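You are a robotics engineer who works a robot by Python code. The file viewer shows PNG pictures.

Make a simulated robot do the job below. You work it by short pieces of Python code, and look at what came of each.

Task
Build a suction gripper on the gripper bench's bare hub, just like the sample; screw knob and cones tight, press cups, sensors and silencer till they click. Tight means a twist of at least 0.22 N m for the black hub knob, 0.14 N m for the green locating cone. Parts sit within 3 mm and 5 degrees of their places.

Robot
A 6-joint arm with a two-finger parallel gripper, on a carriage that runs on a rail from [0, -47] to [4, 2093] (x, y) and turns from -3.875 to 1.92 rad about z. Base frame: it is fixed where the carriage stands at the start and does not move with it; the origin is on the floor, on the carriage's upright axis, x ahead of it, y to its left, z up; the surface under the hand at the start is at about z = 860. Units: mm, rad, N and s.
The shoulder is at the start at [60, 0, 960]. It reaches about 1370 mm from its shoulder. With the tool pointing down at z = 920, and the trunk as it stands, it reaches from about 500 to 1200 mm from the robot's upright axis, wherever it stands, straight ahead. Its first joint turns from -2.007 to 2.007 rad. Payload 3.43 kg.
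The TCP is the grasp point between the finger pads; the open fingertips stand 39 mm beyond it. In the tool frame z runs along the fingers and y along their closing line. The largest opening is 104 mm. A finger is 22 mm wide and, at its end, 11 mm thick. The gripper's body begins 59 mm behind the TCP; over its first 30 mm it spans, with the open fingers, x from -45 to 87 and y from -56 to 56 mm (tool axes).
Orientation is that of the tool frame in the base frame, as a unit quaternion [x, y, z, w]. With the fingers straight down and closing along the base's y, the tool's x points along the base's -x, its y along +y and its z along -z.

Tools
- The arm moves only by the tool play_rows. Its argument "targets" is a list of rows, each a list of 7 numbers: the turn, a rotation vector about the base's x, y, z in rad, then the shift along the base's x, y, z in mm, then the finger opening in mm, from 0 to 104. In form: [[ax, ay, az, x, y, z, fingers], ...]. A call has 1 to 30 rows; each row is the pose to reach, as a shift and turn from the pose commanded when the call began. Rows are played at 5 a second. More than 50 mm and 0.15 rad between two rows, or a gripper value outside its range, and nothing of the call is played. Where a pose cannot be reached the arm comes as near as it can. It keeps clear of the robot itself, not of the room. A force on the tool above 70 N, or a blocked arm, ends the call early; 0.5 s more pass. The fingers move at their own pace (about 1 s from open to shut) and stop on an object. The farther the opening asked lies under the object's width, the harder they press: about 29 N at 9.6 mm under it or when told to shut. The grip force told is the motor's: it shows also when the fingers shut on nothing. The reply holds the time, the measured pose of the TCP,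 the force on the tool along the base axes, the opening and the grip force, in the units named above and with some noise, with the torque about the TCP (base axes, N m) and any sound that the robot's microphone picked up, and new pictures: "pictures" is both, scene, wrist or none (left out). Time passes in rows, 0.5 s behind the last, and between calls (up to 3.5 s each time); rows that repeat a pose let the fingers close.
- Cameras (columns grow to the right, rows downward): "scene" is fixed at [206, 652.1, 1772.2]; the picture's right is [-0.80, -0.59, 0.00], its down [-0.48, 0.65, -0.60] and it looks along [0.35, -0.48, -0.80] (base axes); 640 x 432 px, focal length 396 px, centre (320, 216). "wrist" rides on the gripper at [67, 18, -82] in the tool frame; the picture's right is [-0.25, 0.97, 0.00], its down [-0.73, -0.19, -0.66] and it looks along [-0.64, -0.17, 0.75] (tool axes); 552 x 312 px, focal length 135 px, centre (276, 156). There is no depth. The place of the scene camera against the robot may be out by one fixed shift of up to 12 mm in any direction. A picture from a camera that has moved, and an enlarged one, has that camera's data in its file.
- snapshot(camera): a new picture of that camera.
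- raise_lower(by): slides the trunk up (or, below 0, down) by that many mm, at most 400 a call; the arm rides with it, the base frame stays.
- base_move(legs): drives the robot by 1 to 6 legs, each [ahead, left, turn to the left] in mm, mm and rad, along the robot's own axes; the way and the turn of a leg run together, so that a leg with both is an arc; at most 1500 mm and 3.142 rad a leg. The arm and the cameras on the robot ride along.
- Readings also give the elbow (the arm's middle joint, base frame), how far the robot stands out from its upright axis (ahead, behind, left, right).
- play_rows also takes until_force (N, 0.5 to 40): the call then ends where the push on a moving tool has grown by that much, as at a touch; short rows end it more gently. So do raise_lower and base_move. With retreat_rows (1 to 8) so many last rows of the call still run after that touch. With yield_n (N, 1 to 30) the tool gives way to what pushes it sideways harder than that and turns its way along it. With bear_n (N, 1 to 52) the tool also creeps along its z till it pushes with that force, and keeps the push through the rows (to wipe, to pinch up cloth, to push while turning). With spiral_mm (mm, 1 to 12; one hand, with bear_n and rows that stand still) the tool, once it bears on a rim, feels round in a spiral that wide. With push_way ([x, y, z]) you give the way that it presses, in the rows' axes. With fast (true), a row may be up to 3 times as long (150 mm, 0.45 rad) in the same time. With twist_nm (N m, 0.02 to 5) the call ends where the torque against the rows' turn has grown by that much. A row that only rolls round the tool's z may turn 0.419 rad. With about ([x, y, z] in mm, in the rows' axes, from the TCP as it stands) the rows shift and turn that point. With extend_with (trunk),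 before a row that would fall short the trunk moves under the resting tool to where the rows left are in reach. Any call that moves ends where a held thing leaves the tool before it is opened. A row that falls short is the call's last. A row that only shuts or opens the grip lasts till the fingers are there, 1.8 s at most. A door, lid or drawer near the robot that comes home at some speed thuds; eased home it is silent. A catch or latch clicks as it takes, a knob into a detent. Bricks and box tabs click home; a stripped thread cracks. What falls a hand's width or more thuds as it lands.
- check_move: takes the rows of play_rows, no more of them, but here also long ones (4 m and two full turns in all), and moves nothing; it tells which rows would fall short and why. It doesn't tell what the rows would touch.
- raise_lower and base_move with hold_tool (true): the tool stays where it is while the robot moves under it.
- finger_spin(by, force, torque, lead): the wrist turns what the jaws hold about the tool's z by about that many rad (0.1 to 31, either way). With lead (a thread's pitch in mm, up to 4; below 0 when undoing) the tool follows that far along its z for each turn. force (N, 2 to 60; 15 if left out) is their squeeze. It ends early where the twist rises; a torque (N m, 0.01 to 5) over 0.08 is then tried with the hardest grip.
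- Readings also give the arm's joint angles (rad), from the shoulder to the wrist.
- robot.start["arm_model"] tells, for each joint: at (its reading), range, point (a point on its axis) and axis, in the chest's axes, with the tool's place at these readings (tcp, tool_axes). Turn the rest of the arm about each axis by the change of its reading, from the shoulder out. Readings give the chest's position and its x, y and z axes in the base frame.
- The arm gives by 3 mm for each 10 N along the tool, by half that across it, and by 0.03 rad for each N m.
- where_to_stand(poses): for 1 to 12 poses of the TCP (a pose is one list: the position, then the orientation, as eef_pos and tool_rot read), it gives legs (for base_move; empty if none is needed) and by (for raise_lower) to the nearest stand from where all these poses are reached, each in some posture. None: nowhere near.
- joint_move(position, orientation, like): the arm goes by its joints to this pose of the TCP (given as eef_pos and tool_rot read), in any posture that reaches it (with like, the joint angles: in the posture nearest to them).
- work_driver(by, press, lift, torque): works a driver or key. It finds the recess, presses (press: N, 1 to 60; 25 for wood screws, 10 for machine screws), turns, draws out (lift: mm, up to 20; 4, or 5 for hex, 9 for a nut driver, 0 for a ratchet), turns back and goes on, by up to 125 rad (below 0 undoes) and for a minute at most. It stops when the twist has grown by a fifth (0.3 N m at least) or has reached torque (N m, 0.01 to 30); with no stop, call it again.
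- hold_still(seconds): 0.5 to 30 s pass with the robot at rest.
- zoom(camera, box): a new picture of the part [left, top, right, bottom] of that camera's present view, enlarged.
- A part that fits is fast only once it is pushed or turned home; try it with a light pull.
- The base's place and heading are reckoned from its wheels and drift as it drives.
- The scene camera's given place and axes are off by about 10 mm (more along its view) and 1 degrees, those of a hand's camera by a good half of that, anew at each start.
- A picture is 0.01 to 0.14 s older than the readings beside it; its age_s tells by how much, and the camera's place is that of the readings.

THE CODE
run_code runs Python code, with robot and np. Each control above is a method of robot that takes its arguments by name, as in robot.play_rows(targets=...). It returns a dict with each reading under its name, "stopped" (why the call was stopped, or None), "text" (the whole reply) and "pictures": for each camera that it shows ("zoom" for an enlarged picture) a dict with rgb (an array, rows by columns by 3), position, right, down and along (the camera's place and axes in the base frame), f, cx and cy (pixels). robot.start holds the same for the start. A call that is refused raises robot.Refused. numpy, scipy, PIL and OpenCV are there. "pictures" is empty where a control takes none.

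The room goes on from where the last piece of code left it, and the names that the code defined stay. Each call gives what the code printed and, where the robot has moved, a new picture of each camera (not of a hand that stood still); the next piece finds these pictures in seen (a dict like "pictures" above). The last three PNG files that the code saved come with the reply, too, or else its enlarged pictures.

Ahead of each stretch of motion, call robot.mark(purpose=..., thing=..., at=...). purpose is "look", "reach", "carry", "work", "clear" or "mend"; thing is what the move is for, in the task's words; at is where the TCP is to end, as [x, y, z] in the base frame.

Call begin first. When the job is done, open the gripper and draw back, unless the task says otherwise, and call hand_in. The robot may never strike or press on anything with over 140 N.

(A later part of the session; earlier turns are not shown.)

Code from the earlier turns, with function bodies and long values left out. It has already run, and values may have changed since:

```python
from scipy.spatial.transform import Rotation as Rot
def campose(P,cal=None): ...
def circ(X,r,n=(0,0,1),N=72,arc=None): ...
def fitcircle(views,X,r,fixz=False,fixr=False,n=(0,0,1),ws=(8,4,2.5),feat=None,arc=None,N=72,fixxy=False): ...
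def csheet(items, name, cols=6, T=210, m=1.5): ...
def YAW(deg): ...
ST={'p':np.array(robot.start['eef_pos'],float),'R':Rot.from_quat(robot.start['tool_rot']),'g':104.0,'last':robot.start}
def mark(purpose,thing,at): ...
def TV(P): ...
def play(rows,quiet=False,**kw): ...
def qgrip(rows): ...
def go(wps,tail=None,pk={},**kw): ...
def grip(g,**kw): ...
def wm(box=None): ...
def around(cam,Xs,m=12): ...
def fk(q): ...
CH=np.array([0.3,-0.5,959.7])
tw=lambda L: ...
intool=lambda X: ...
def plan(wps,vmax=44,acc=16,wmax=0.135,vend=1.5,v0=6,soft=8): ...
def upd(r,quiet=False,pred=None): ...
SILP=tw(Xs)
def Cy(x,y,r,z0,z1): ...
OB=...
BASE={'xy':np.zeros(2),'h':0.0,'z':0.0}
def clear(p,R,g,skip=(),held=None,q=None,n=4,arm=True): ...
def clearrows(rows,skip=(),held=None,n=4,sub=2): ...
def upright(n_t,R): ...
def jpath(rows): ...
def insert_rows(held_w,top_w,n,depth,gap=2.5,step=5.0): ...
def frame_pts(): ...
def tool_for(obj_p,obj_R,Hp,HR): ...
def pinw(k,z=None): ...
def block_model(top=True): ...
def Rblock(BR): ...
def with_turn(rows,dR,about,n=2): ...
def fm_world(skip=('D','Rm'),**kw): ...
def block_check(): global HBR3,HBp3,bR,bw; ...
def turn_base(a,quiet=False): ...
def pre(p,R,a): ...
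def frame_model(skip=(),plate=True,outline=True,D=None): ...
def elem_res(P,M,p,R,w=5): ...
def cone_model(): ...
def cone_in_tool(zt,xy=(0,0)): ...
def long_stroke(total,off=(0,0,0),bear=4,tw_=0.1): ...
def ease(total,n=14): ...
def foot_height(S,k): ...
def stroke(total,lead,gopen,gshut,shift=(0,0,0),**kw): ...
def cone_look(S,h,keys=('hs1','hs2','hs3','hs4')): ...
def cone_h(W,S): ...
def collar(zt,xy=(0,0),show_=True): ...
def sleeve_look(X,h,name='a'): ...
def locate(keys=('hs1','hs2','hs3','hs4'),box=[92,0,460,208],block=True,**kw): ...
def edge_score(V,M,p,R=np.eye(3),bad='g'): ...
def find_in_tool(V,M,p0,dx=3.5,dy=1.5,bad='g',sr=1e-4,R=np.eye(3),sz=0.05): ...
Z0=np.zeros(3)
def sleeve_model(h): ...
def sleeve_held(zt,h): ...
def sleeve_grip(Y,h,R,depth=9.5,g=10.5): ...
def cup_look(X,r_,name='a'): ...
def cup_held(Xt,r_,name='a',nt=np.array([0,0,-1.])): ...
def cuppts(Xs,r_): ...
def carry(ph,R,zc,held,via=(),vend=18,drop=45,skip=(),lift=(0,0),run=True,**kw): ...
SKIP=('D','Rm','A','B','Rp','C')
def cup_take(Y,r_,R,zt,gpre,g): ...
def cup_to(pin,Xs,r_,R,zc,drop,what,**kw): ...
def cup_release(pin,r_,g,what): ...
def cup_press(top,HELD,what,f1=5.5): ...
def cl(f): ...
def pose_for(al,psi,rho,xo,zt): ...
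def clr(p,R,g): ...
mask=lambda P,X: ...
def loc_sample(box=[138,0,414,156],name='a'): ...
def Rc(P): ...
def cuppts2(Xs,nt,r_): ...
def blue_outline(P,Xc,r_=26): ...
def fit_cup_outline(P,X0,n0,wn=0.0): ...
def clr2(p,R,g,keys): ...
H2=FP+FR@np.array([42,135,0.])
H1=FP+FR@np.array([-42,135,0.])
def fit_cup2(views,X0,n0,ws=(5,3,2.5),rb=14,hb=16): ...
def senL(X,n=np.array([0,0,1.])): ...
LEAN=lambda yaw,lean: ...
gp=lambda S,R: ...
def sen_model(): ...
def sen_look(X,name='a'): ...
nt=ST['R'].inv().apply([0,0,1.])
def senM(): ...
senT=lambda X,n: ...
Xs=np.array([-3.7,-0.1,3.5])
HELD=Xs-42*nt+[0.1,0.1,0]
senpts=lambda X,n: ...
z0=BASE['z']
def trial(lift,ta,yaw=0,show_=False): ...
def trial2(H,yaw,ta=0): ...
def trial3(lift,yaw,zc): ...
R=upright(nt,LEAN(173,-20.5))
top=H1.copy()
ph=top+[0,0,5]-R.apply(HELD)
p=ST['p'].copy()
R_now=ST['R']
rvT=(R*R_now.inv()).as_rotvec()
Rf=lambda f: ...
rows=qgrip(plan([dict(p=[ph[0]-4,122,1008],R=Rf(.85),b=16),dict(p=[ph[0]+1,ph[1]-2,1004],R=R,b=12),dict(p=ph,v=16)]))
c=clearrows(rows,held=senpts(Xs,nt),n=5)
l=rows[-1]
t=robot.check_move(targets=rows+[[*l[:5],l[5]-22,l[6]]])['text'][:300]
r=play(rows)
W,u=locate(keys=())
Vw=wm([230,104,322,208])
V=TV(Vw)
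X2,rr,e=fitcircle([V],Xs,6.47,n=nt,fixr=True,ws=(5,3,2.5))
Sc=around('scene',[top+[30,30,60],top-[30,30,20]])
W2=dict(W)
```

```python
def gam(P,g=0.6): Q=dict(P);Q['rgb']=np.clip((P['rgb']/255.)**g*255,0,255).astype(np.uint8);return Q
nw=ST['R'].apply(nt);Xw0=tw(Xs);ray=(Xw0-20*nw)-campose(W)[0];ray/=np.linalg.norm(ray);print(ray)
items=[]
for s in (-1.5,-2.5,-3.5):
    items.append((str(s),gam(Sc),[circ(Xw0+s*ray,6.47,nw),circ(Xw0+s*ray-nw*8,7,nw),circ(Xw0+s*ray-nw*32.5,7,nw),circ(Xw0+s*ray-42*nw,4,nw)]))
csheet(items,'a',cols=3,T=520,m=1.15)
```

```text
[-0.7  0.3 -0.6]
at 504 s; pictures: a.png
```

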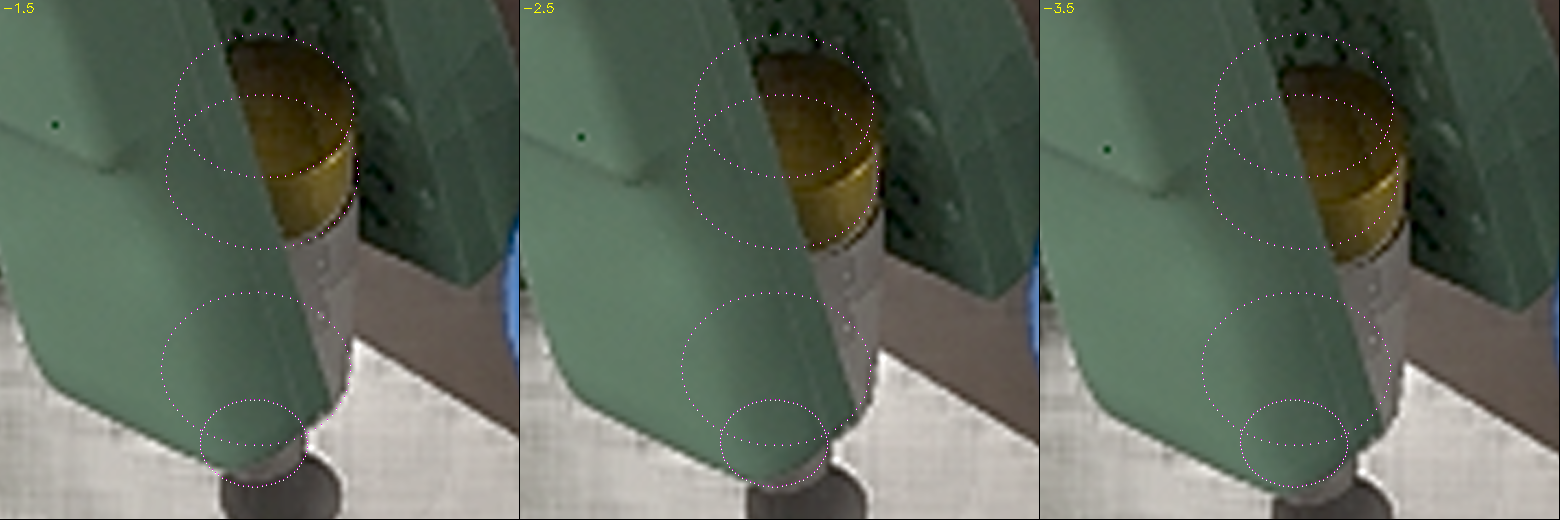

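```python
Xs=intool(Xw0-1.5*ray+[0,-0.15,0]);HELD=Xs-42*nt
d=top-tw(HELD);print(d)
mv=np.array([d[0]*0.85,d[1]*0.85,d[2]+2.0])
r=play([[0,0,0,*map(float,mv*f),8.] for f in (.5,1)])
def sen_check(top,keys=(),ss=(1,0,-1)):
    W,u=locate(keys=keys);Sc=around('scene',[top+[30,30,60],top-[30,30,20]])
    nw=ST['R'].apply(nt);Xw0=tw(Xs);ray=(Xw0-20*nw)-campose(W)[0];ray/=np.linalg.norm(ray)
    print('hole - stem',np.round(top-tw(HELD),2).tolist(),'axis',np.round(nw,3).tolist(),'ray',np.round(ray,2).tolist())
    L=lambda X:[circ(X-nw*32.5,7,nw),circ(X-42*nw,4,nw),circ(top,4.58)]
    csheet([('wrist',gam(W,.7),L(Xw0))]+[(str(s),gam(Sc),L(Xw0+s*ray)) for s in ss],'a',cols=2,T=520,m=1.3);return ray
ray=sen_check(top)
```

```text
[-3.   0.5 -3.9]
t 504.5 p [537.7 173.1 978.8] rot [30.72, -1.86, 170.19] inn [-1.8 -0.2  2.3] d12 [ 0.1 -1.5 -0.2] F [0.1, -0.6, 0.0] T [0.01, -0.05, 0.0] gap 13.8 gf 13.7 | stopped: None
track: shift [0.21, -0.45, -1.03] turn [0.06, 0.09, 0.04] n 126 med 0.28 in 0.92
tool at [537.5 173.6 979.8]
hole - stem [0.09, -0.3, -3.53] axis [-0.003, 0.002, 1.0] ray [-0.74, 0.27, -0.62]
at 505 s; pictures: scene, wrist, a.png
```

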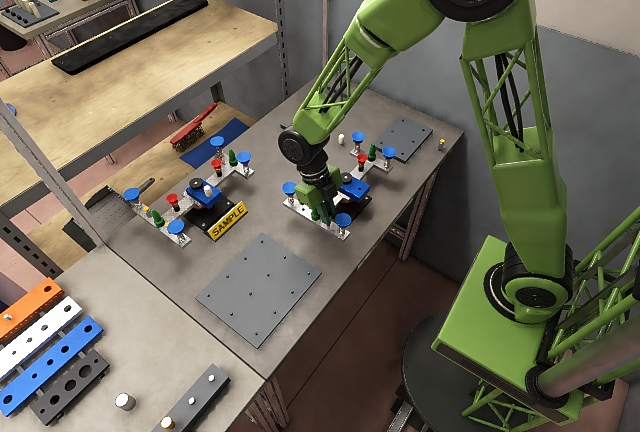

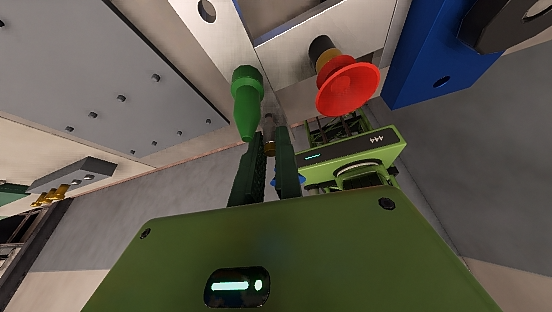

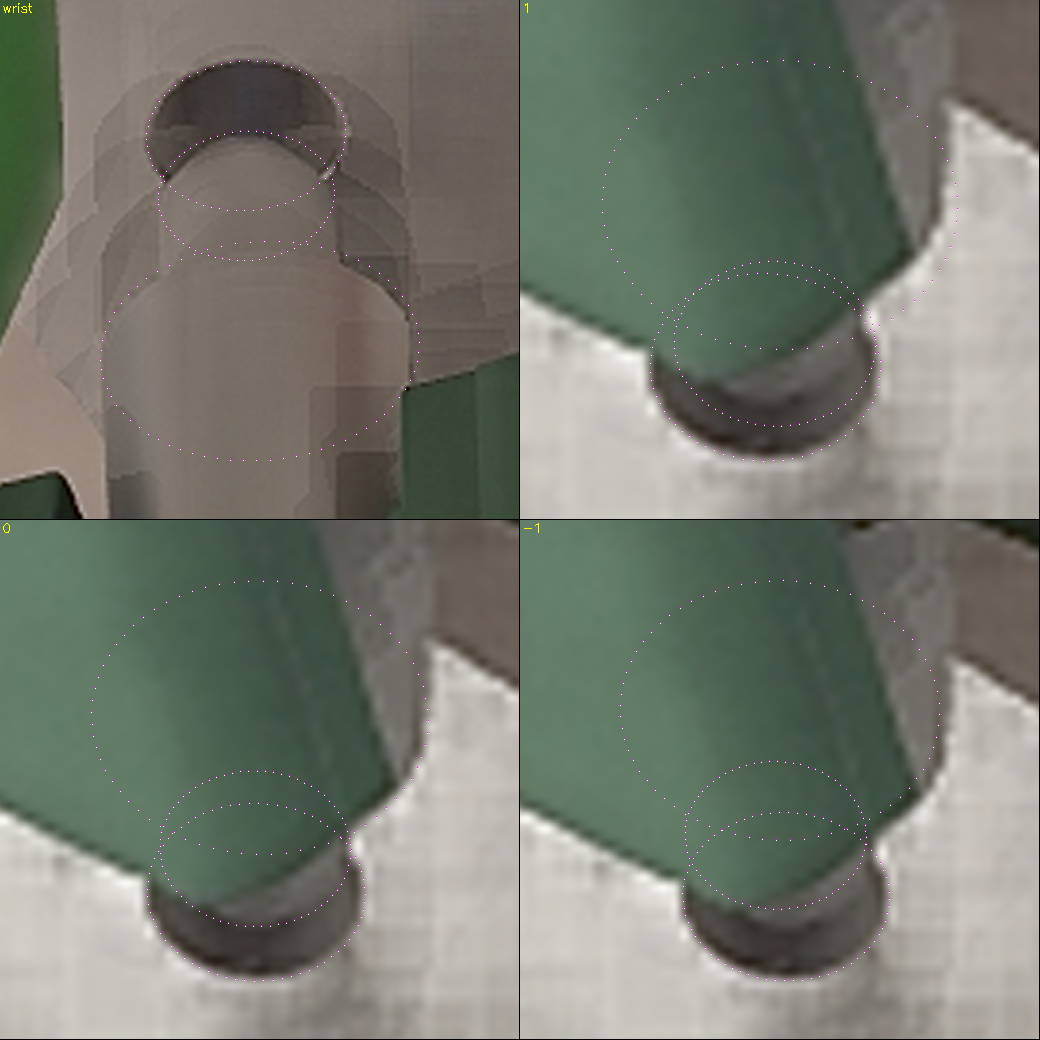

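```python
def plug_press(top,HELD,what,L=9.7,f1=6,f2=16,extra=4.5,k=0.7):
    g=float(ST['g']);off=(top-tw(HELD))*[1,1,0]
    r=play(insert_rows(tw(HELD),top-(1-k)*off,[0,0,1],6.5,gap=1.5,step=2.0),until_force=f1)
    d=top[2]-tw(HELD)[2];print('depth',round(d,1))
    if r['stopped'] is not None and d<5: print('stopped early');return False
    mark('work',what,ST['p']-[0,0,L-d])
    n=int(np.ceil((L+extra-d)/1.2))
    r=play([[0,0,0,0,0,-(L+extra-d)*i/n,g] for i in range(1,n+1)],until_force=f2)
    return r
r=plug_press(top,HELD,'sensor')
print(r['text'] if r else None)
```

```text
t 506.1 p [537.1 173.4 970.1] rot [30.59, -1.84, 170.19] inn [-1.1  0.2  1.1] d12 [-0.1 -0.3  1.3] F [-0.5, 0.1, 0.0] T [0.0, -0.02, -0.04] gap 13.8 gf 13.8 | stopped: None
depth 6.1
t 507.7 p [537.3 172.3 967.5] rot [30.55, -2.01, 170.23] inn [ 0.1 -1.2  5.4] d12 [ 1.9  1.1 -0.8] F [1.6, 0.5, 12.2] T [0.02, 0.04, 0.02] gap 13.8 gf 13.2 | stopped: None
    heard: snap
time_s: 507.7
eef_pos: [538.2, 172.8, 967.1]
tool_rot: [0.983, -0.062, -0.175, -0.01]
contact_force: [1.6, 0.5, 12.2]
torque: [0.02, 0.04, 0.02]
finger_gap: 13.8
grasp_force: 13.2
joint angles: [-0.225, 0.44, 0.0, 2.26, 0.199, 0.778, -2.899]
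elbow: [383.0, 97.9, 1563.4]
joints allow a turn about the tool's z of: [5.76, 0.0]
trunk travel left (down, up): [-575.0, 415.0]
robot x, y, heading: [2.8, 3.6, 0.059]
stands out: [679.0, 260.0, 2327.0, 284.0]
chest position: [-0.8, -0.8, 961.2]
chest axes: [[0.9984, 0.0569, 0.0002], [-0.0569, 0.9984, 0.0001], [-0.0002, -0.0001, 1.0]]
heard: snap
at 508 s; pictures: scene, wrist
```

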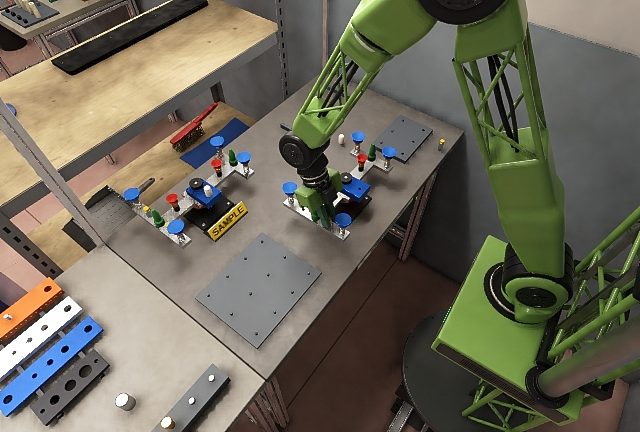

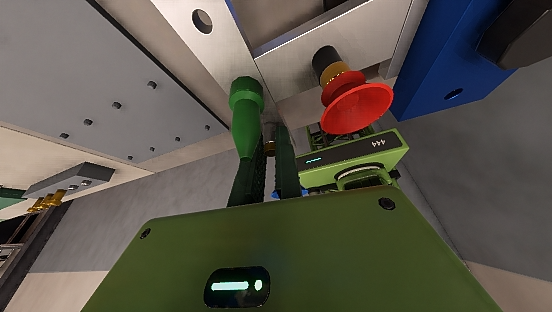

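```python
r=play([[0,0,0,0,0,z,8.] for z in (2,4,5.3,5.3,5.3)])
W,u=locate(keys=());Sc=around('scene',[top+[30,30,60],top-[30,30,20]])
Xf=top+[0,0,32.5];up=np.array([0,0,1.]);L=[circ(Xf,6.47),circ(Xf-8*up,7),circ(top,7)]
csheet([('wrist',gam(W,.7),L),('scene',gam(Sc),L)],'a',cols=2,T=600,m=1.3)
```

```text
t 508.8 p [537.2 172.2 967.5] rot [30.53, -2.11, 170.25] inn [-0.  -0.  -5.3] d12 [ 2.   1.2 -0.8] F [2.4, 1.9, -3.1] T [0.06, -0.06, 0.01] gap 13.8 gf 13.7 | stopped: None
    mean force: [2.23, 2.44, -3.54]
track: shift [-0.44, -0.63, 0.99] turn [0.07, -0.01, 0.04] n 119 med 0.26 in 0.89
tool at [537.7 172.8 966.5]
at 509 s; pictures: scene, wrist, a.png
```

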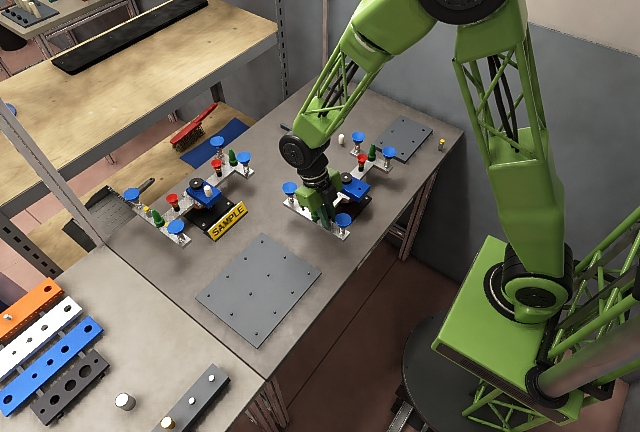

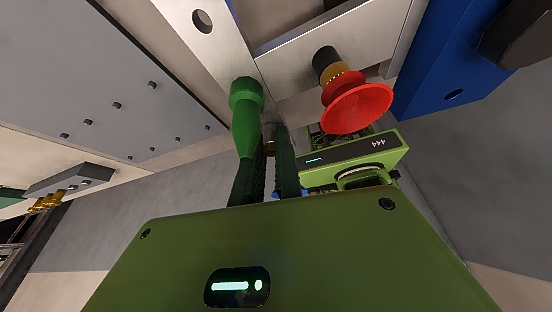

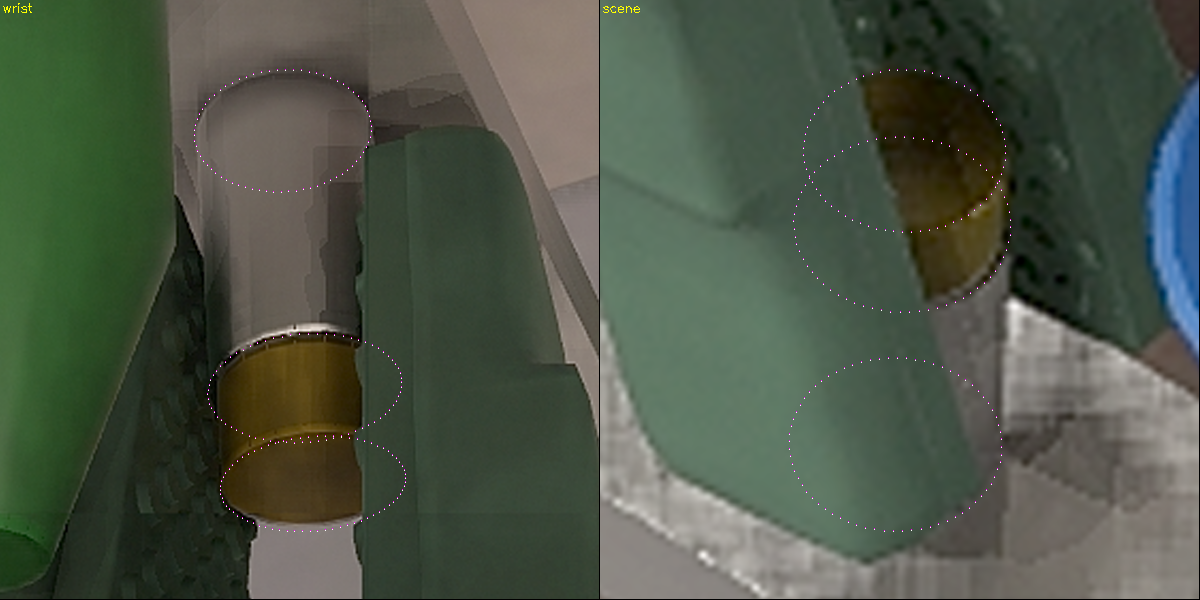

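```python
mark('clear','sensor',ST['p']+[12,0,60]); r=grip(24)
OB['senH1']=Cy(H1[0],H1[1],7,933,966);SKIP=SKIP+('S1',)
S2=np.array([451.4,-330.5,901.5]);Sc=around('scene',np.vstack(senL(S2)));S2n,rr,e=fitcircle([Sc],S2,6.45,fixz=True,ws=(6,3,2.5));print(S2n,rr,e)
TA=-0.44;RS2=YAW(-10)
pp,Rq=pre(np.r_[S2n[:2],1046],RS2,TA);p=ST['p'];R_now=ST['R']
rv=(Rq*R_now.inv()).as_rotvec();print(np.degrees(rv),pp)
rows=qgrip(plan([dict(p=p+[8,0,40],b=12,v=25),dict(p=[549,168,1048],R=Rot.from_rotvec(rv*.05)*R_now,b=22),dict(p=pp,R=Rq,g=30)]))
c=clearrows(rows,n=6);t=robot.check_move(targets=rows)['text'][:300];print(len(rows),c,t)
print(np.round(jpath(rows)[::3],2))
print([clear(*pre(np.r_[S2n[:2],1046],RS2,TA*f),30,arm=False)[0][0] for f in (1,.8,.6,.3,0)])
print(clear(S2n+[0,0,4],RS2,30,arm=False)[0])
```

```text
t 509.8 p [537.6 172.8 966.7] rot [30.58, -2.01, 170.21] inn [-0.4 -0.5  1. ] d12 [ 1.9  1.1 -0.9] F [0.5, -0.2, -0.1] T [-0.04, -0.01, -0.03] gap 24.2 gf 0.1 | stopped: None
    mean force: [-0.11, 0.69, 0.02]
[ 450.8 -330.5  901.5] 6.517327255327273 0.20258437295486578
[ -28.4   -1.9 -155.4] [ 549.3 -107.1 1046. ]
26 [(4.8, 'senH1', 'fingers', 1), (12.8, 'frame', 'fingers', 1), (13.6, 'coneP', 'fingers', 1), (15.3, 'cupOnA', 'fingers', 2), (18.1, 'cupOnRp', 'fingers', 1), (21.3, 'sprA', 'fingers', 1)] every row is in reach
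[[-0.2  0.4  2.2  0.2  0.8 -2.9]
 [-0.2  0.3  2.2  0.2  0.9 -2.7]
 [-0.1  0.3  2.2  0.2  0.9 -2.4]
 [-0.   0.3  2.3  0.2  0.8 -2.1]
 [ 0.1  0.3  2.3  0.2  0.8 -1.8]
 [ 0.1  0.2  2.3  0.2  0.7 -1.5]
 [ 0.2  0.2  2.3  0.1  0.6 -1.1]
 [ 0.3  0.2  2.3  0.1  0.6 -0.7]
 [ 0.3  0.2  2.3  0.   0.6 -0.5]]
[(26.3, 'cupOnC', 'fingers'), (29.5, 'cupOnC', 'fingers'), (63.6, 'cupOnC', 'fingers'), (123.1, 'sen2', 'fingers'), (78.1, 'wall', 'body')]
[(7.4, 'sen2', 'fingers'), (20.3, 'table', 'fingers'), (43.5, 'tray2', 'fingers'), (78.1, 'wall', 'body')]
at 510 s; pictures: scene, wrist, 2271_zoom.png
```

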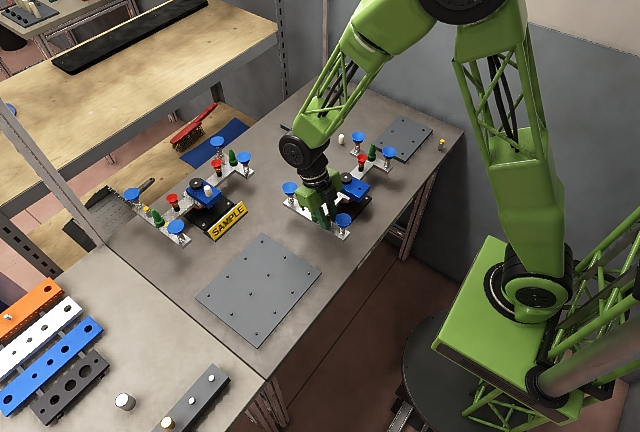

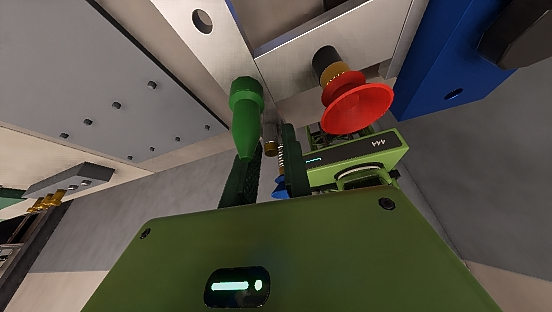

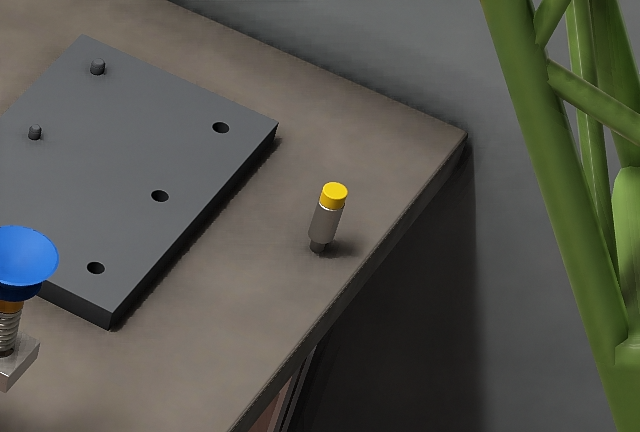

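```python
RS2=YAW(50)
pp,Rq=pre(np.r_[S2n[:2],1046],RS2,TA);rv=(Rq*R_now.inv()).as_rotvec()
rows=qgrip(plan([dict(p=p+[8,0,40],b=12,v=25),dict(p=[549,168,1048],R=Rot.from_rotvec(rv*.05)*R_now,b=22),dict(p=pp,R=Rq,g=30)]))
c=clearrows(rows,n=6);t=robot.check_move(targets=rows)['text'][:300];print(len(rows),c,t)
print([clear(*pre(np.r_[S2n[:2],1046],RS2,TA*f),30,arm=False)[0][0] for f in (1,.8,.6,.3,0)],clear(S2n+[0,0,4],RS2,30,arm=False)[0])
assert c[0][0]>4 and 'every row' in t
mark('reach','sensor',S2n+[0,0,3.5]); r=play(rows); r=turn_base(TA)
rows=qgrip(plan([dict(p=S2n+[0,0,42],R=RS2,v=34)]));l=rows[-1]
c=clearrows(rows,n=4);t=robot.check_move(targets=rows+[[*l[:5],l[5]-40,30]])['text'][:300];print(len(rows),c,t)
assert c[0][0]>4 and 'every row' in t
r=play(rows)
Y,rr,Wsn=sen_look(S2n)
```

```text
18 [(4.8, 'senH1', 'fingers', 1), (12.9, 'frame', 'fingers', 1), (13.6, 'coneP', 'fingers', 1), (15.2, 'cupOnA', 'fingers', 2), (18.2, 'cupOnRp', 'fingers', 1), (21.4, 'sprA', 'fingers', 1)] every row is in reach
[(26.3, 'cupOnC', 'fingers'), (32.5, 'cupOnC', 'fingers'), (70.9, 'cupOnC', 'fingers'), (125.7, 'wall', 'cam'), (71.4, 'wall', 'cam')] [(7.1, 'sen2', 'fingers'), (20.3, 'table', 'fingers'), (31.7, 'tray2', 'fingers'), (71.4, 'wall', 'cam')]
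t 514.1 p [ 549.  -106.1 1048.1] rot [0.06, 0.03, 75.28] inn [-0.4  1.2  2.7] d12 [-0.7  0.1 -0.1] F [0.8, 0.5, 0.2] T [-0.04, 0.04, -0.02] gap 30.2 gf 0.0 | stopped: None
t 515.9 p [ 452.3 -327.6 1048. ] rot [0.17, 0.03, 50.52] inn None d12 [ 2.1 -1.2 -0.9] F [-0.3, -0.3, 1.0] T [0.01, -0.03, 0.0] gap 30.2 gf 0.0 | stopped: None
    base [2.8, 3.7, 0.059] -> [1.6, 0.6, -0.382] [-0.7, -0.7, 961.0] [0.9291, -0.3697, 0.0]
6 [(16.4, 'sen2', 'fingers', 6), (48.5, 'tray2', 'fingers', 6), (58.3, 'table', 'fingers', 6), (71.4, 'wall', 'cam', 6)] every row is in reach
t 517.5 p [ 451.3 -330.8  944.3] rot [-0.04, 0.0, 50.01] inn [ 0.6 -0.3  1. ] d12 [-0.8  1.1  1.3] F [1.2, 0.2, -0.3] T [-0.01, 0.05, 0.01] gap 30.2 gf 0.0 | stopped: None
found [ 451.7 -329.2  901.5] r 6.25 e 0.33 in tool [-1.5  0.7 42.8]
at 517 s; pictures: scene, wrist, a.png
```

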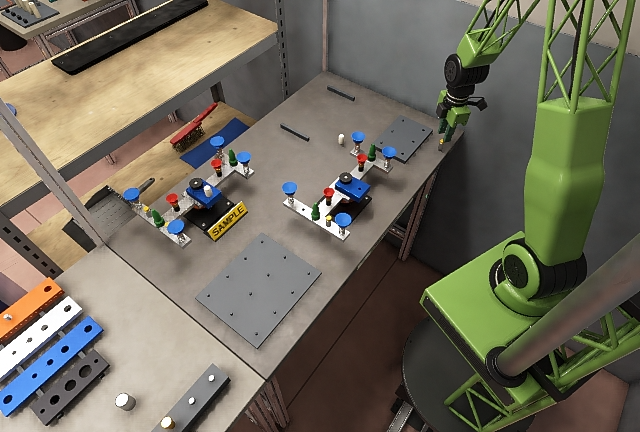

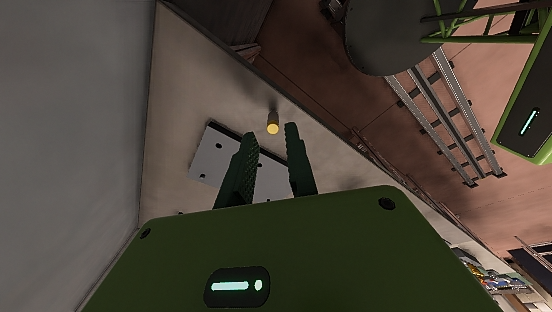

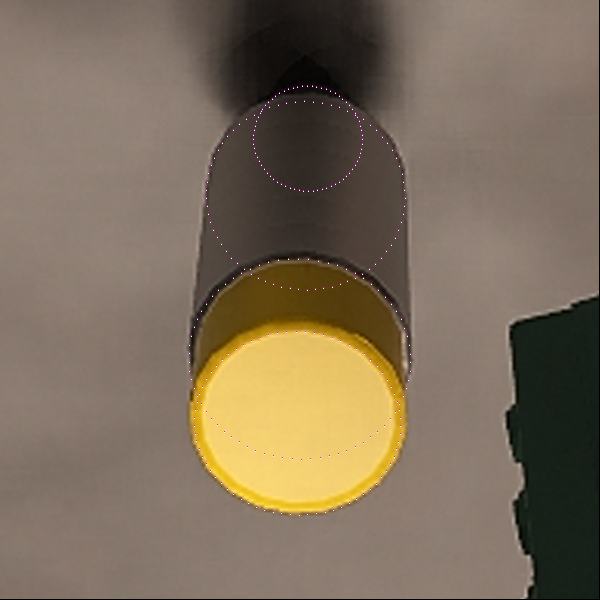

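```python
Y=Y+ST['R'].apply([0.4,0,0])
r=go([dict(p=Y+[0,0,22],R=RS2,b=5,v=16),dict(p=Y+[0,0,3.5],g=26,v=12)])
Y,rr,Wsn=sen_look(Y,'b');Xt=intool(Y)
if abs(Xt[1])<1.6 and abs(Xt[0])<3.5:
    r=grip(8);nt=np.array([0,0,-1.])
    Vw=wm([230,104,322,208]);V=TV(Vw)
    Xs,_,u=find_in_tool(V,[('c',Z0,6.47),('n',np.array([0,0,8.3]),7.0),('n',np.array([0,0,32.5]),7.0),('s',np.array([0,0,10.]),np.array([0,0,30.]),7.0)],Xt*[1,0,1],sz=1.0);print(Xs)
    csheet([('',gam(V),[circ(Xs,6.47),circ(Xs+[0,0,8.3],7),circ(Xs+[0,0,32.5],7),circ(Xs+[0,0,42],4)])],'a',cols=1,T=700,m=1.4)
```

```text
t 518.9 p [ 451.4 -328.9  904.6] rot [-0.0, 0.0, 49.99] inn [ 0.   0.8 -0.5] d12 [ 1.  -1.2 -0.5] F [-1.1, -0.9, -0.5] T [-0.01, 0.04, 0.02] gap 26.3 gf 0.1 | stopped: None
found [ 451.9 -329.1  901.5] r 6.58 e 0.21 in tool [-0.1 -0.5  3.1]
t 520.1 p [ 451.4 -328.8  904.6] rot [-0.0, 0.0, 49.99] inn [-0.   0.1 -0.1] d12 [ 1.1 -1.1 -0.4] F [0.2, 0.2, -0.2] T [-0.02, 0.0, -0.02] gap 13.7 gf 14.3 | stopped: None
    mean force: [0.09, -0.09, 0.04]
track: shift [-0.03, 0.02, -0.18] turn [0.0, 0.0, -0.0] n 51 med 0.24 in 0.98
[-0.1 -0.5  3. ]
at 520 s; pictures: scene, wrist, b.png, a.png
```

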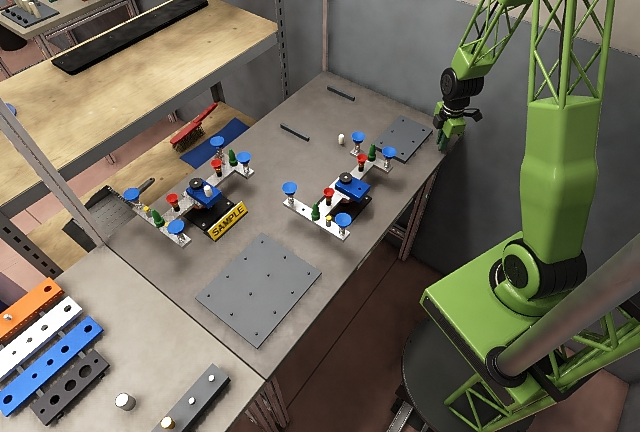

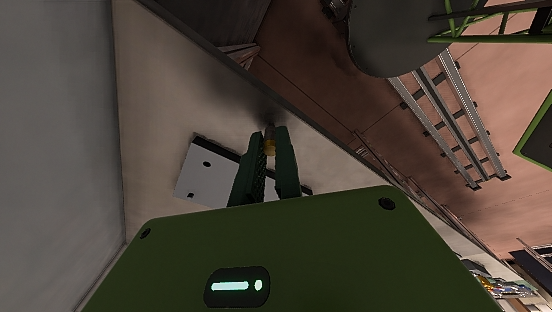

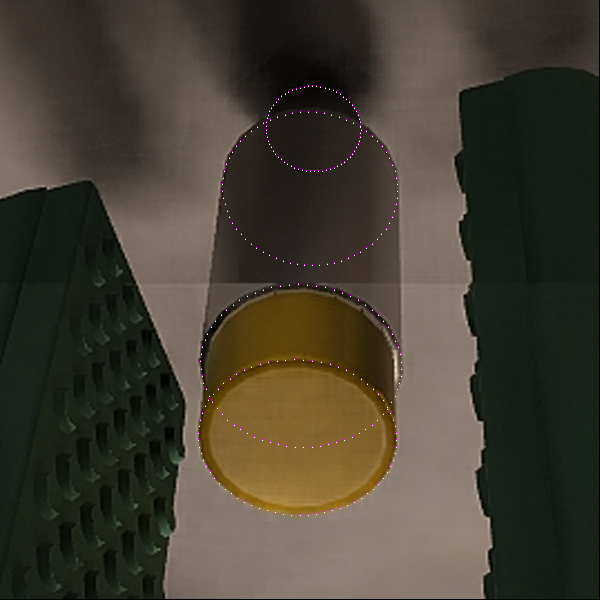

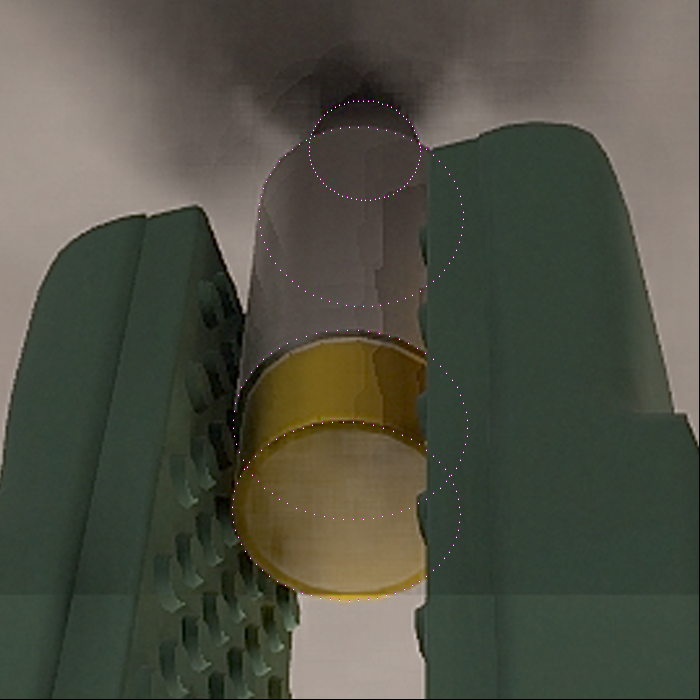

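```python
del OB['sen2']
Xs=np.array([-0.1,-0.35,3.0]);HELD=Xs-42*nt;top=H2.copy();R=YAW(0);ph=top+[0,0,5]-R.apply(HELD);TA=0.42
pp,Rq=pre(np.r_[ph[:2],1058],R,TA);p=ST['p'];R_now=ST['R'];rv=(Rq*R_now.inv()).as_rotvec()
rows=qgrip(plan([dict(p=[p[0],p[1],965],b=40),dict(p=[570,-190,1058],R=Rot.from_rotvec(rv*.7)*R_now,b=60),dict(p=pp,R=Rq)]))
c=clearrows(rows,held=senpts(Xs,nt),n=5);t=robot.check_move(targets=rows)['text'][:300];print(len(rows),c,t)
print([clear(*pre(np.r_[ph[:2],1058],R,TA*f),14,held=senpts(Xs,nt),arm=False)[0][0] for f in (1,.8,.6,.3,.1,0)])
assert c[0][0]>4 and 'every row' in t
mark('carry','sensor',ph-[0,0,15]); r=play(rows); r=turn_base(TA)
W,u=locate()
rows=qgrip(plan([dict(p=ph+[0,0,45],R=R,b=10,v=28),dict(p=ph,v=20)]));l=rows[-1]
c=clearrows(rows,held=senpts(Xs,nt),n=4);t=robot.check_move(targets=rows+[[*l[:5],l[5]-22,8]])['text'][:300];print(len(rows),c,t)
assert c[0][0]>4 and 'every row' in t
r=play(rows)
ray=sen_check(top,keys=('hs1','hs2','hs3','hs4'))
```

```text
15 [(6.4, 'table', 'held', 1), (19.0, 'cupOnD', 'held', 12), (39.8, 'frame', 'held', 13), (40.2, 'tray2', 'fingers', 1), (44.5, 'coneM', 'held', 12)] every row is in reach
[(19.0, 'cupOnD', 'held'), (39.3, 'cupOnD', 'held'), (63.4, 'knob', 'held'), (52.8, 'cupOnRp', 'held'), (28.1, 'cupOnB', 'held'), (26.9, 'cupOnB', 'held')]
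t 523.5 p [ 634.2  -93.  1057.5] rot [-0.07, -0.05, -24.04] inn [-0.2  0.7 -0.7] d12 [-1.3  0.8 -0.7] F [-0.9, 0.0, -0.1] T [0.0, -0.01, -0.01] gap 13.7 gf 14.1 | stopped: None
t 525.2 p [ 618.9  168.6 1057.8] rot [-0.12, -0.17, -0.39] inn None d12 [-0.3 -0.6  0.6] F [-0.5, -1.3, -0.7] T [-0.05, -0.03, -0.03] gap 13.7 gf 14.5 | stopped: None
    base [1.6, 0.6, -0.382] -> [-0.6, 0.3, 0.033] [-0.7, -0.7, 961.0] [0.9995, 0.0331, 0.0]
track: shift [0.58, 0.36, 1.7] turn [0.09, 0.13, 0.09] n 368 med 0.26 in 0.88
tool at [ 618.4  168.3 1056.1]
6 [(5.0, 'frame', 'held', 6), (12.0, 'cupOnB', 'fingers', 3), (21.3, 'coneP', 'fingers', 6), (24.3, 'sprB', 'fingers', 5)] every row is in reach
t 526.9 p [617.3 172.3 984.2] rot [0.08, 0.02, 0.05] inn [-1.  -1.2  1.4] d12 [-0.3  0.2 -0.9] F [-0.1, -0.4, -0.4] T [0.01, -0.03, 0.03] gap 13.7 gf 14.4 | stopped: None
track: shift [-0.84, -0.18, 0.42] turn [-0.15, 0.06, 0.03] n 247 med 0.3 in 0.88
tool at [618.1 172.5 983.8]
hole - stem [-0.1, 0.59, -5.63] axis [-0.001, -0.004, 1.0] ray [0.52, -0.17, -0.84]
at 527 s; pictures: scene, wrist, a.png
```

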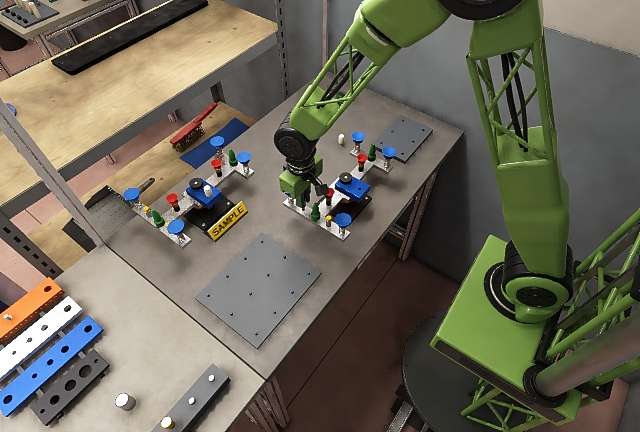

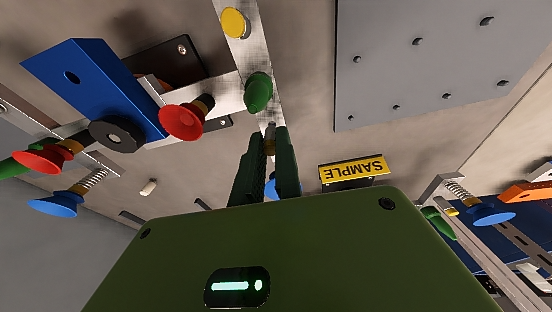

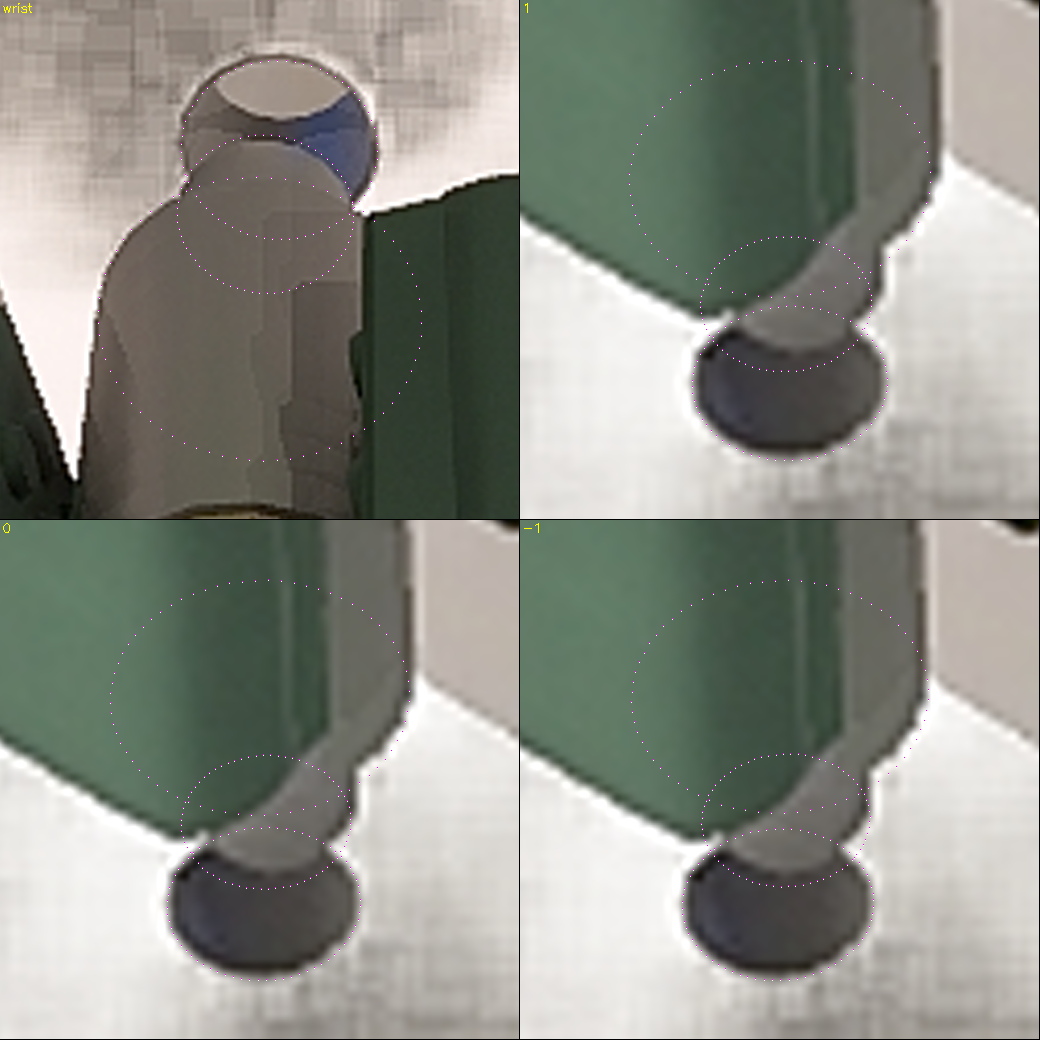

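```python
HELD=intool(tw(HELD)-0.5*ray)
r=plug_press(top,HELD,'sensor')
if r and 'snap' in r['text']:
    z=r['contact_force'][2]*0.3+1.5
    r=play([[0,0,0,0,0,float(z*f),8.] for f in (.4,.8,1,1,1)])
W,u=locate();Sc=around('scene',[top+[30,30,60],top-[30,30,20]])
Xf=top+[0,0,32.5];L=[circ(Xf,6.47),circ(Xf-8*up,7),circ(top,7)]
csheet([('wrist',gam(W,.7),L),('scene',gam(Sc),L)],'a',cols=2,T=600,m=1.3)
```

```text
t 528.7 p [618.5 173.  971.7] rot [0.23, -0.0, 0.06] inn [0.7 0.4 1.1] d12 [-0.2 -0.4 -0.3] F [0.0, -2.0, 0.7] T [-0.08, -0.01, 0.0] gap 13.7 gf 14.0 | stopped: None
depth 6.0
t 530.2 p [618.2 172.9 967.8] rot [0.26, 0.04, 0.12] inn [-0.3 -0.   4.2] d12 [-0.3  0.8  1.3] F [2.2, -1.9, 12.6] T [-0.08, 0.04, 0.04] gap 13.7 gf 14.0 | stopped: None
    heard: snap
t 531.3 p [618.2 173.  967.9] rot [0.23, 0.04, 0.13] inn [ 0.   0.  -5.2] d12 [-0.3  0.7  1.3] F [1.9, -2.5, -3.2] T [-0.08, -0.05, 0.03] gap 13.7 gf 13.9 | stopped: None
    mean force: [2.22, -3.22, -3.13]
track: shift [-0.44, 0.02, 0.99] turn [0.14, 0.2, 0.03] n 184 med 0.34 in 0.83
tool at [618.7 172.9 966.9]
at 531 s; pictures: scene, wrist, a.png
```

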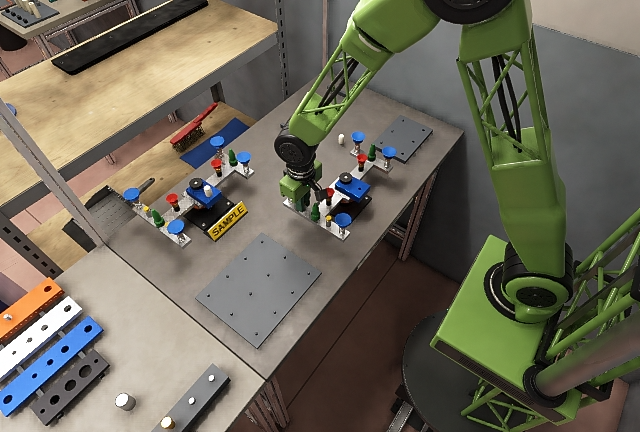

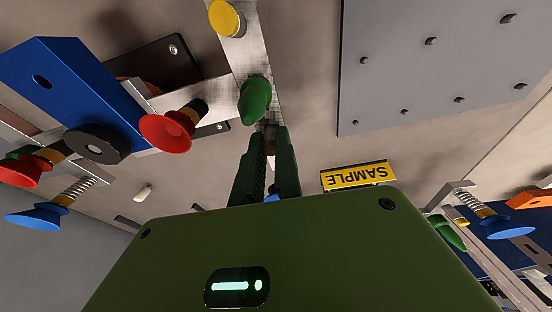

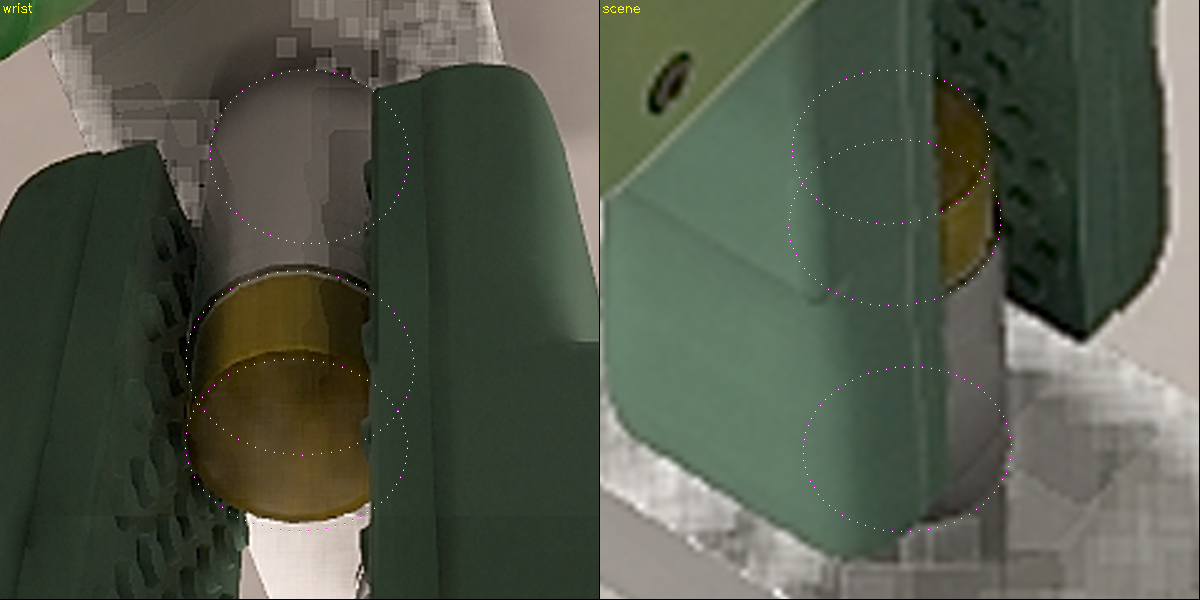

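```python
mark('clear','sensor',ST['p']+[0,0,60]); r=grip(25)
OB['senH2']=Cy(H2[0],H2[1],7,933,966);SKIP=SKIP+('S2',)
X=np.array([SILP[0],SILP[1],899.6]);Sc=around('scene',np.vstack([circ(X,12),circ(X-[0,0,42],12)]))
silL=lambda X,n=np.array([0,0,1.]):[circ(X,7,n),circ(X-3*n,9,n),circ(X-30*n,9,n),circ(X-40*n,4,n)]
Xn,rr,e=fitcircle([Sc],X,7,fixz=True,ws=(6,3,2.5));print(X,Xn,rr,e)
for yaw in (0,15,30,45): print(yaw,clear(X+[0,0,3.5],YAW(yaw),32,skip=('sil','table'),arm=False,n=2)[0])
R=YAW(30);p=ST['p'];ph=X+[0,0,42]
rows=qgrip(plan([dict(p=[p[0],p[1],1046],b=22),dict(p=[ph[0]-4,ph[1]+20,1040],R=R,g=32,b=60),dict(p=ph,v=26)]));l=rows[-1]
c=clearrows(rows,n=6);t=robot.check_move(targets=rows+[[*l[:5],l[5]-40,30]])['text'][:300];print(len(rows),c,t)
assert c[0][0]>4 and 'every row' in t
mark('reach','silencer',X+[0,0,3.5]); r=play(rows)
Wc=around('wrist',np.vstack(silL(X)))
Y,rr,e=fitcircle([Wc],X-[0,0,3],9,fixz=True,ws=(14,8,4,2.5));print(Y,rr,e,intool(Y))
csheet([('',Sc,silL(X)),('',Wc,silL(Y+[0,0,3]))],'a',cols=2,T=550,m=1.3)
```

```text
t 532.3 p [618.6 172.9 967.1] rot [0.15, -0.1, 0.11] inn [-0.4 -0.1  1. ] d12 [-0.2  0.7  1.2] F [-0.8, 0.8, 0.1] T [-0.03, -0.02, -0.02] gap 25.0 gf 0.1 | stopped: None
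    mean force: [-0.06, -0.17, -0.3]
[ 723.7 -160.1  899.6] [ 723.2 -157.3  899.6] 7.499269196731882 0.14979854677595503
0 [(9.4, 'cupOnD', 'cam'), (32.4, 'frame', 'cam')]
15 [(26.6, 'cupOnD', 'cam'), (48.3, 'frame', 'cam')]
30 [(34.7, 'cupOnD', 'body'), (45.1, 'frame', 'body')]
45 [(37.1, 'cupOnD', 'body'), (46.2, 'frame', 'body')]
16 [(5.4, 'senH2', 'fingers', 1), (12.7, 'cupOnB', 'fingers', 3), (15.3, 'frame', 'fingers', 1), (17.1, 'sil', 'fingers', 16), (20.8, 'coneP', 'fingers', 1), (25.8, 'sprB', 'fingers', 1)] every row is in reach
t 535.8 p [ 723.3 -159.3  942.4] rot [-0.02, 0.0, 29.93] inn [-0.6  1.1  1.1] d12 [ 1.8 -1.9 -0.6] F [0.0, 0.0, 0.4] T [0.02, -0.02, -0.01] gap 31.5 gf 0.1 | stopped: None
[ 723.7 -158.9  896.6] 8.854683196331232 0.18647009548865515 [-0.6  0.1 45.8]
at 536 s; pictures: scene, wrist, a.png
```

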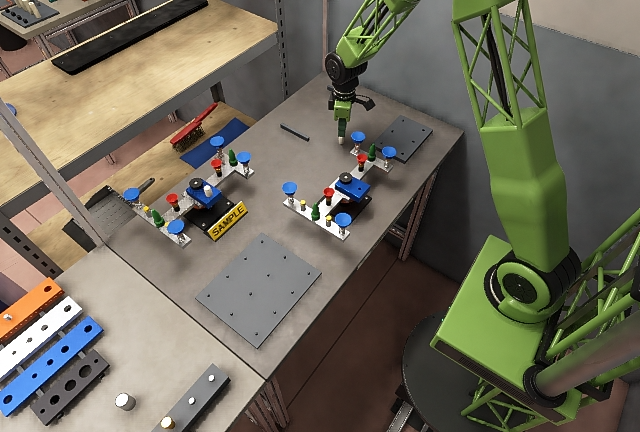

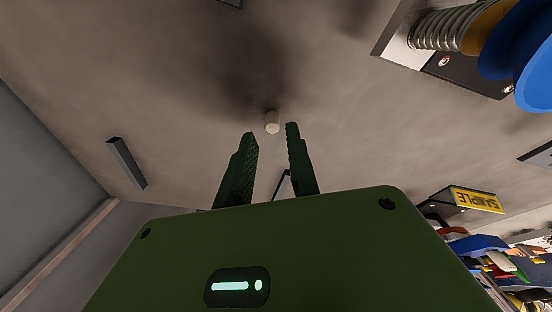

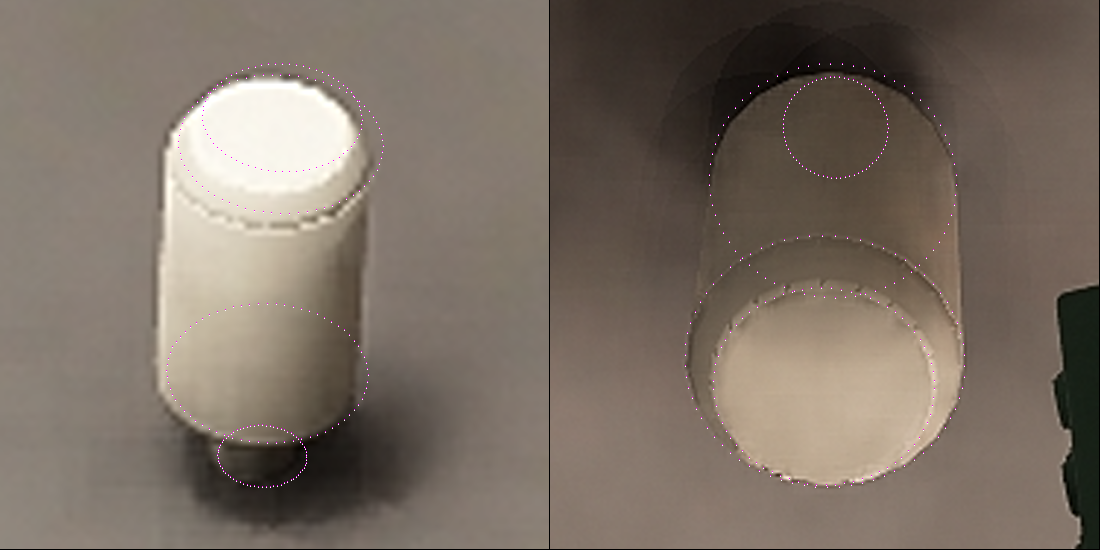

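```python
Y=Y+[0,0,3]
r=go([dict(p=Y+[0,0,22],R=R,b=5,v=16),dict(p=Y+[0,0,3.8],g=28,v=12)])
Wc=around('wrist',np.vstack(silL(Y)));Y2,rr,e=fitcircle([Wc],Y-[0,0,3],8.9,fixz=True,ws=(14,8,4,2.5));Xt=intool(Y2+[0,0,3]);print(Xt,rr,e)
if abs(Xt[1])<1.6 and abs(Xt[0])<3.5:
    r=grip(12)
    Vw=wm([230,104,322,208]);V=TV(Vw)
    silM=[('c',Z0,7.2),('n',np.array([0,0,3.2]),8.9),('n',np.array([0,0,29.6]),8.9),('s',np.array([0,0,6.]),np.array([0,0,27.]),8.9)]
    Xs,_,u=find_in_tool(V,silM,Xt*[1,0,1],sz=0.7);print(Xs)
    csheet([('',gam(V),[circ(Xs,7.2),circ(Xs+[0,0,3.2],8.9),circ(Xs+[0,0,29.6],8.9),circ(Xs+[0,0,40],4)])],'a',cols=1,T=700,m=1.4)
```

```text
t 537.3 p [ 725.1 -160.   904.6] rot [-0.02, 0.02, 29.92] inn [ 1.8 -1.4  1.5] d12 [1.  0.1 1. ] F [1.2, -0.2, -0.3] T [-0.02, 0.0, 0.01] gap 27.6 gf 0.0 | stopped: None
[0.1 2.  5. ] 8.864556414300138 0.1965014555427831
at 537 s; pictures: scene, wrist, 2369_zoom.png, 2370_zoom.png
```

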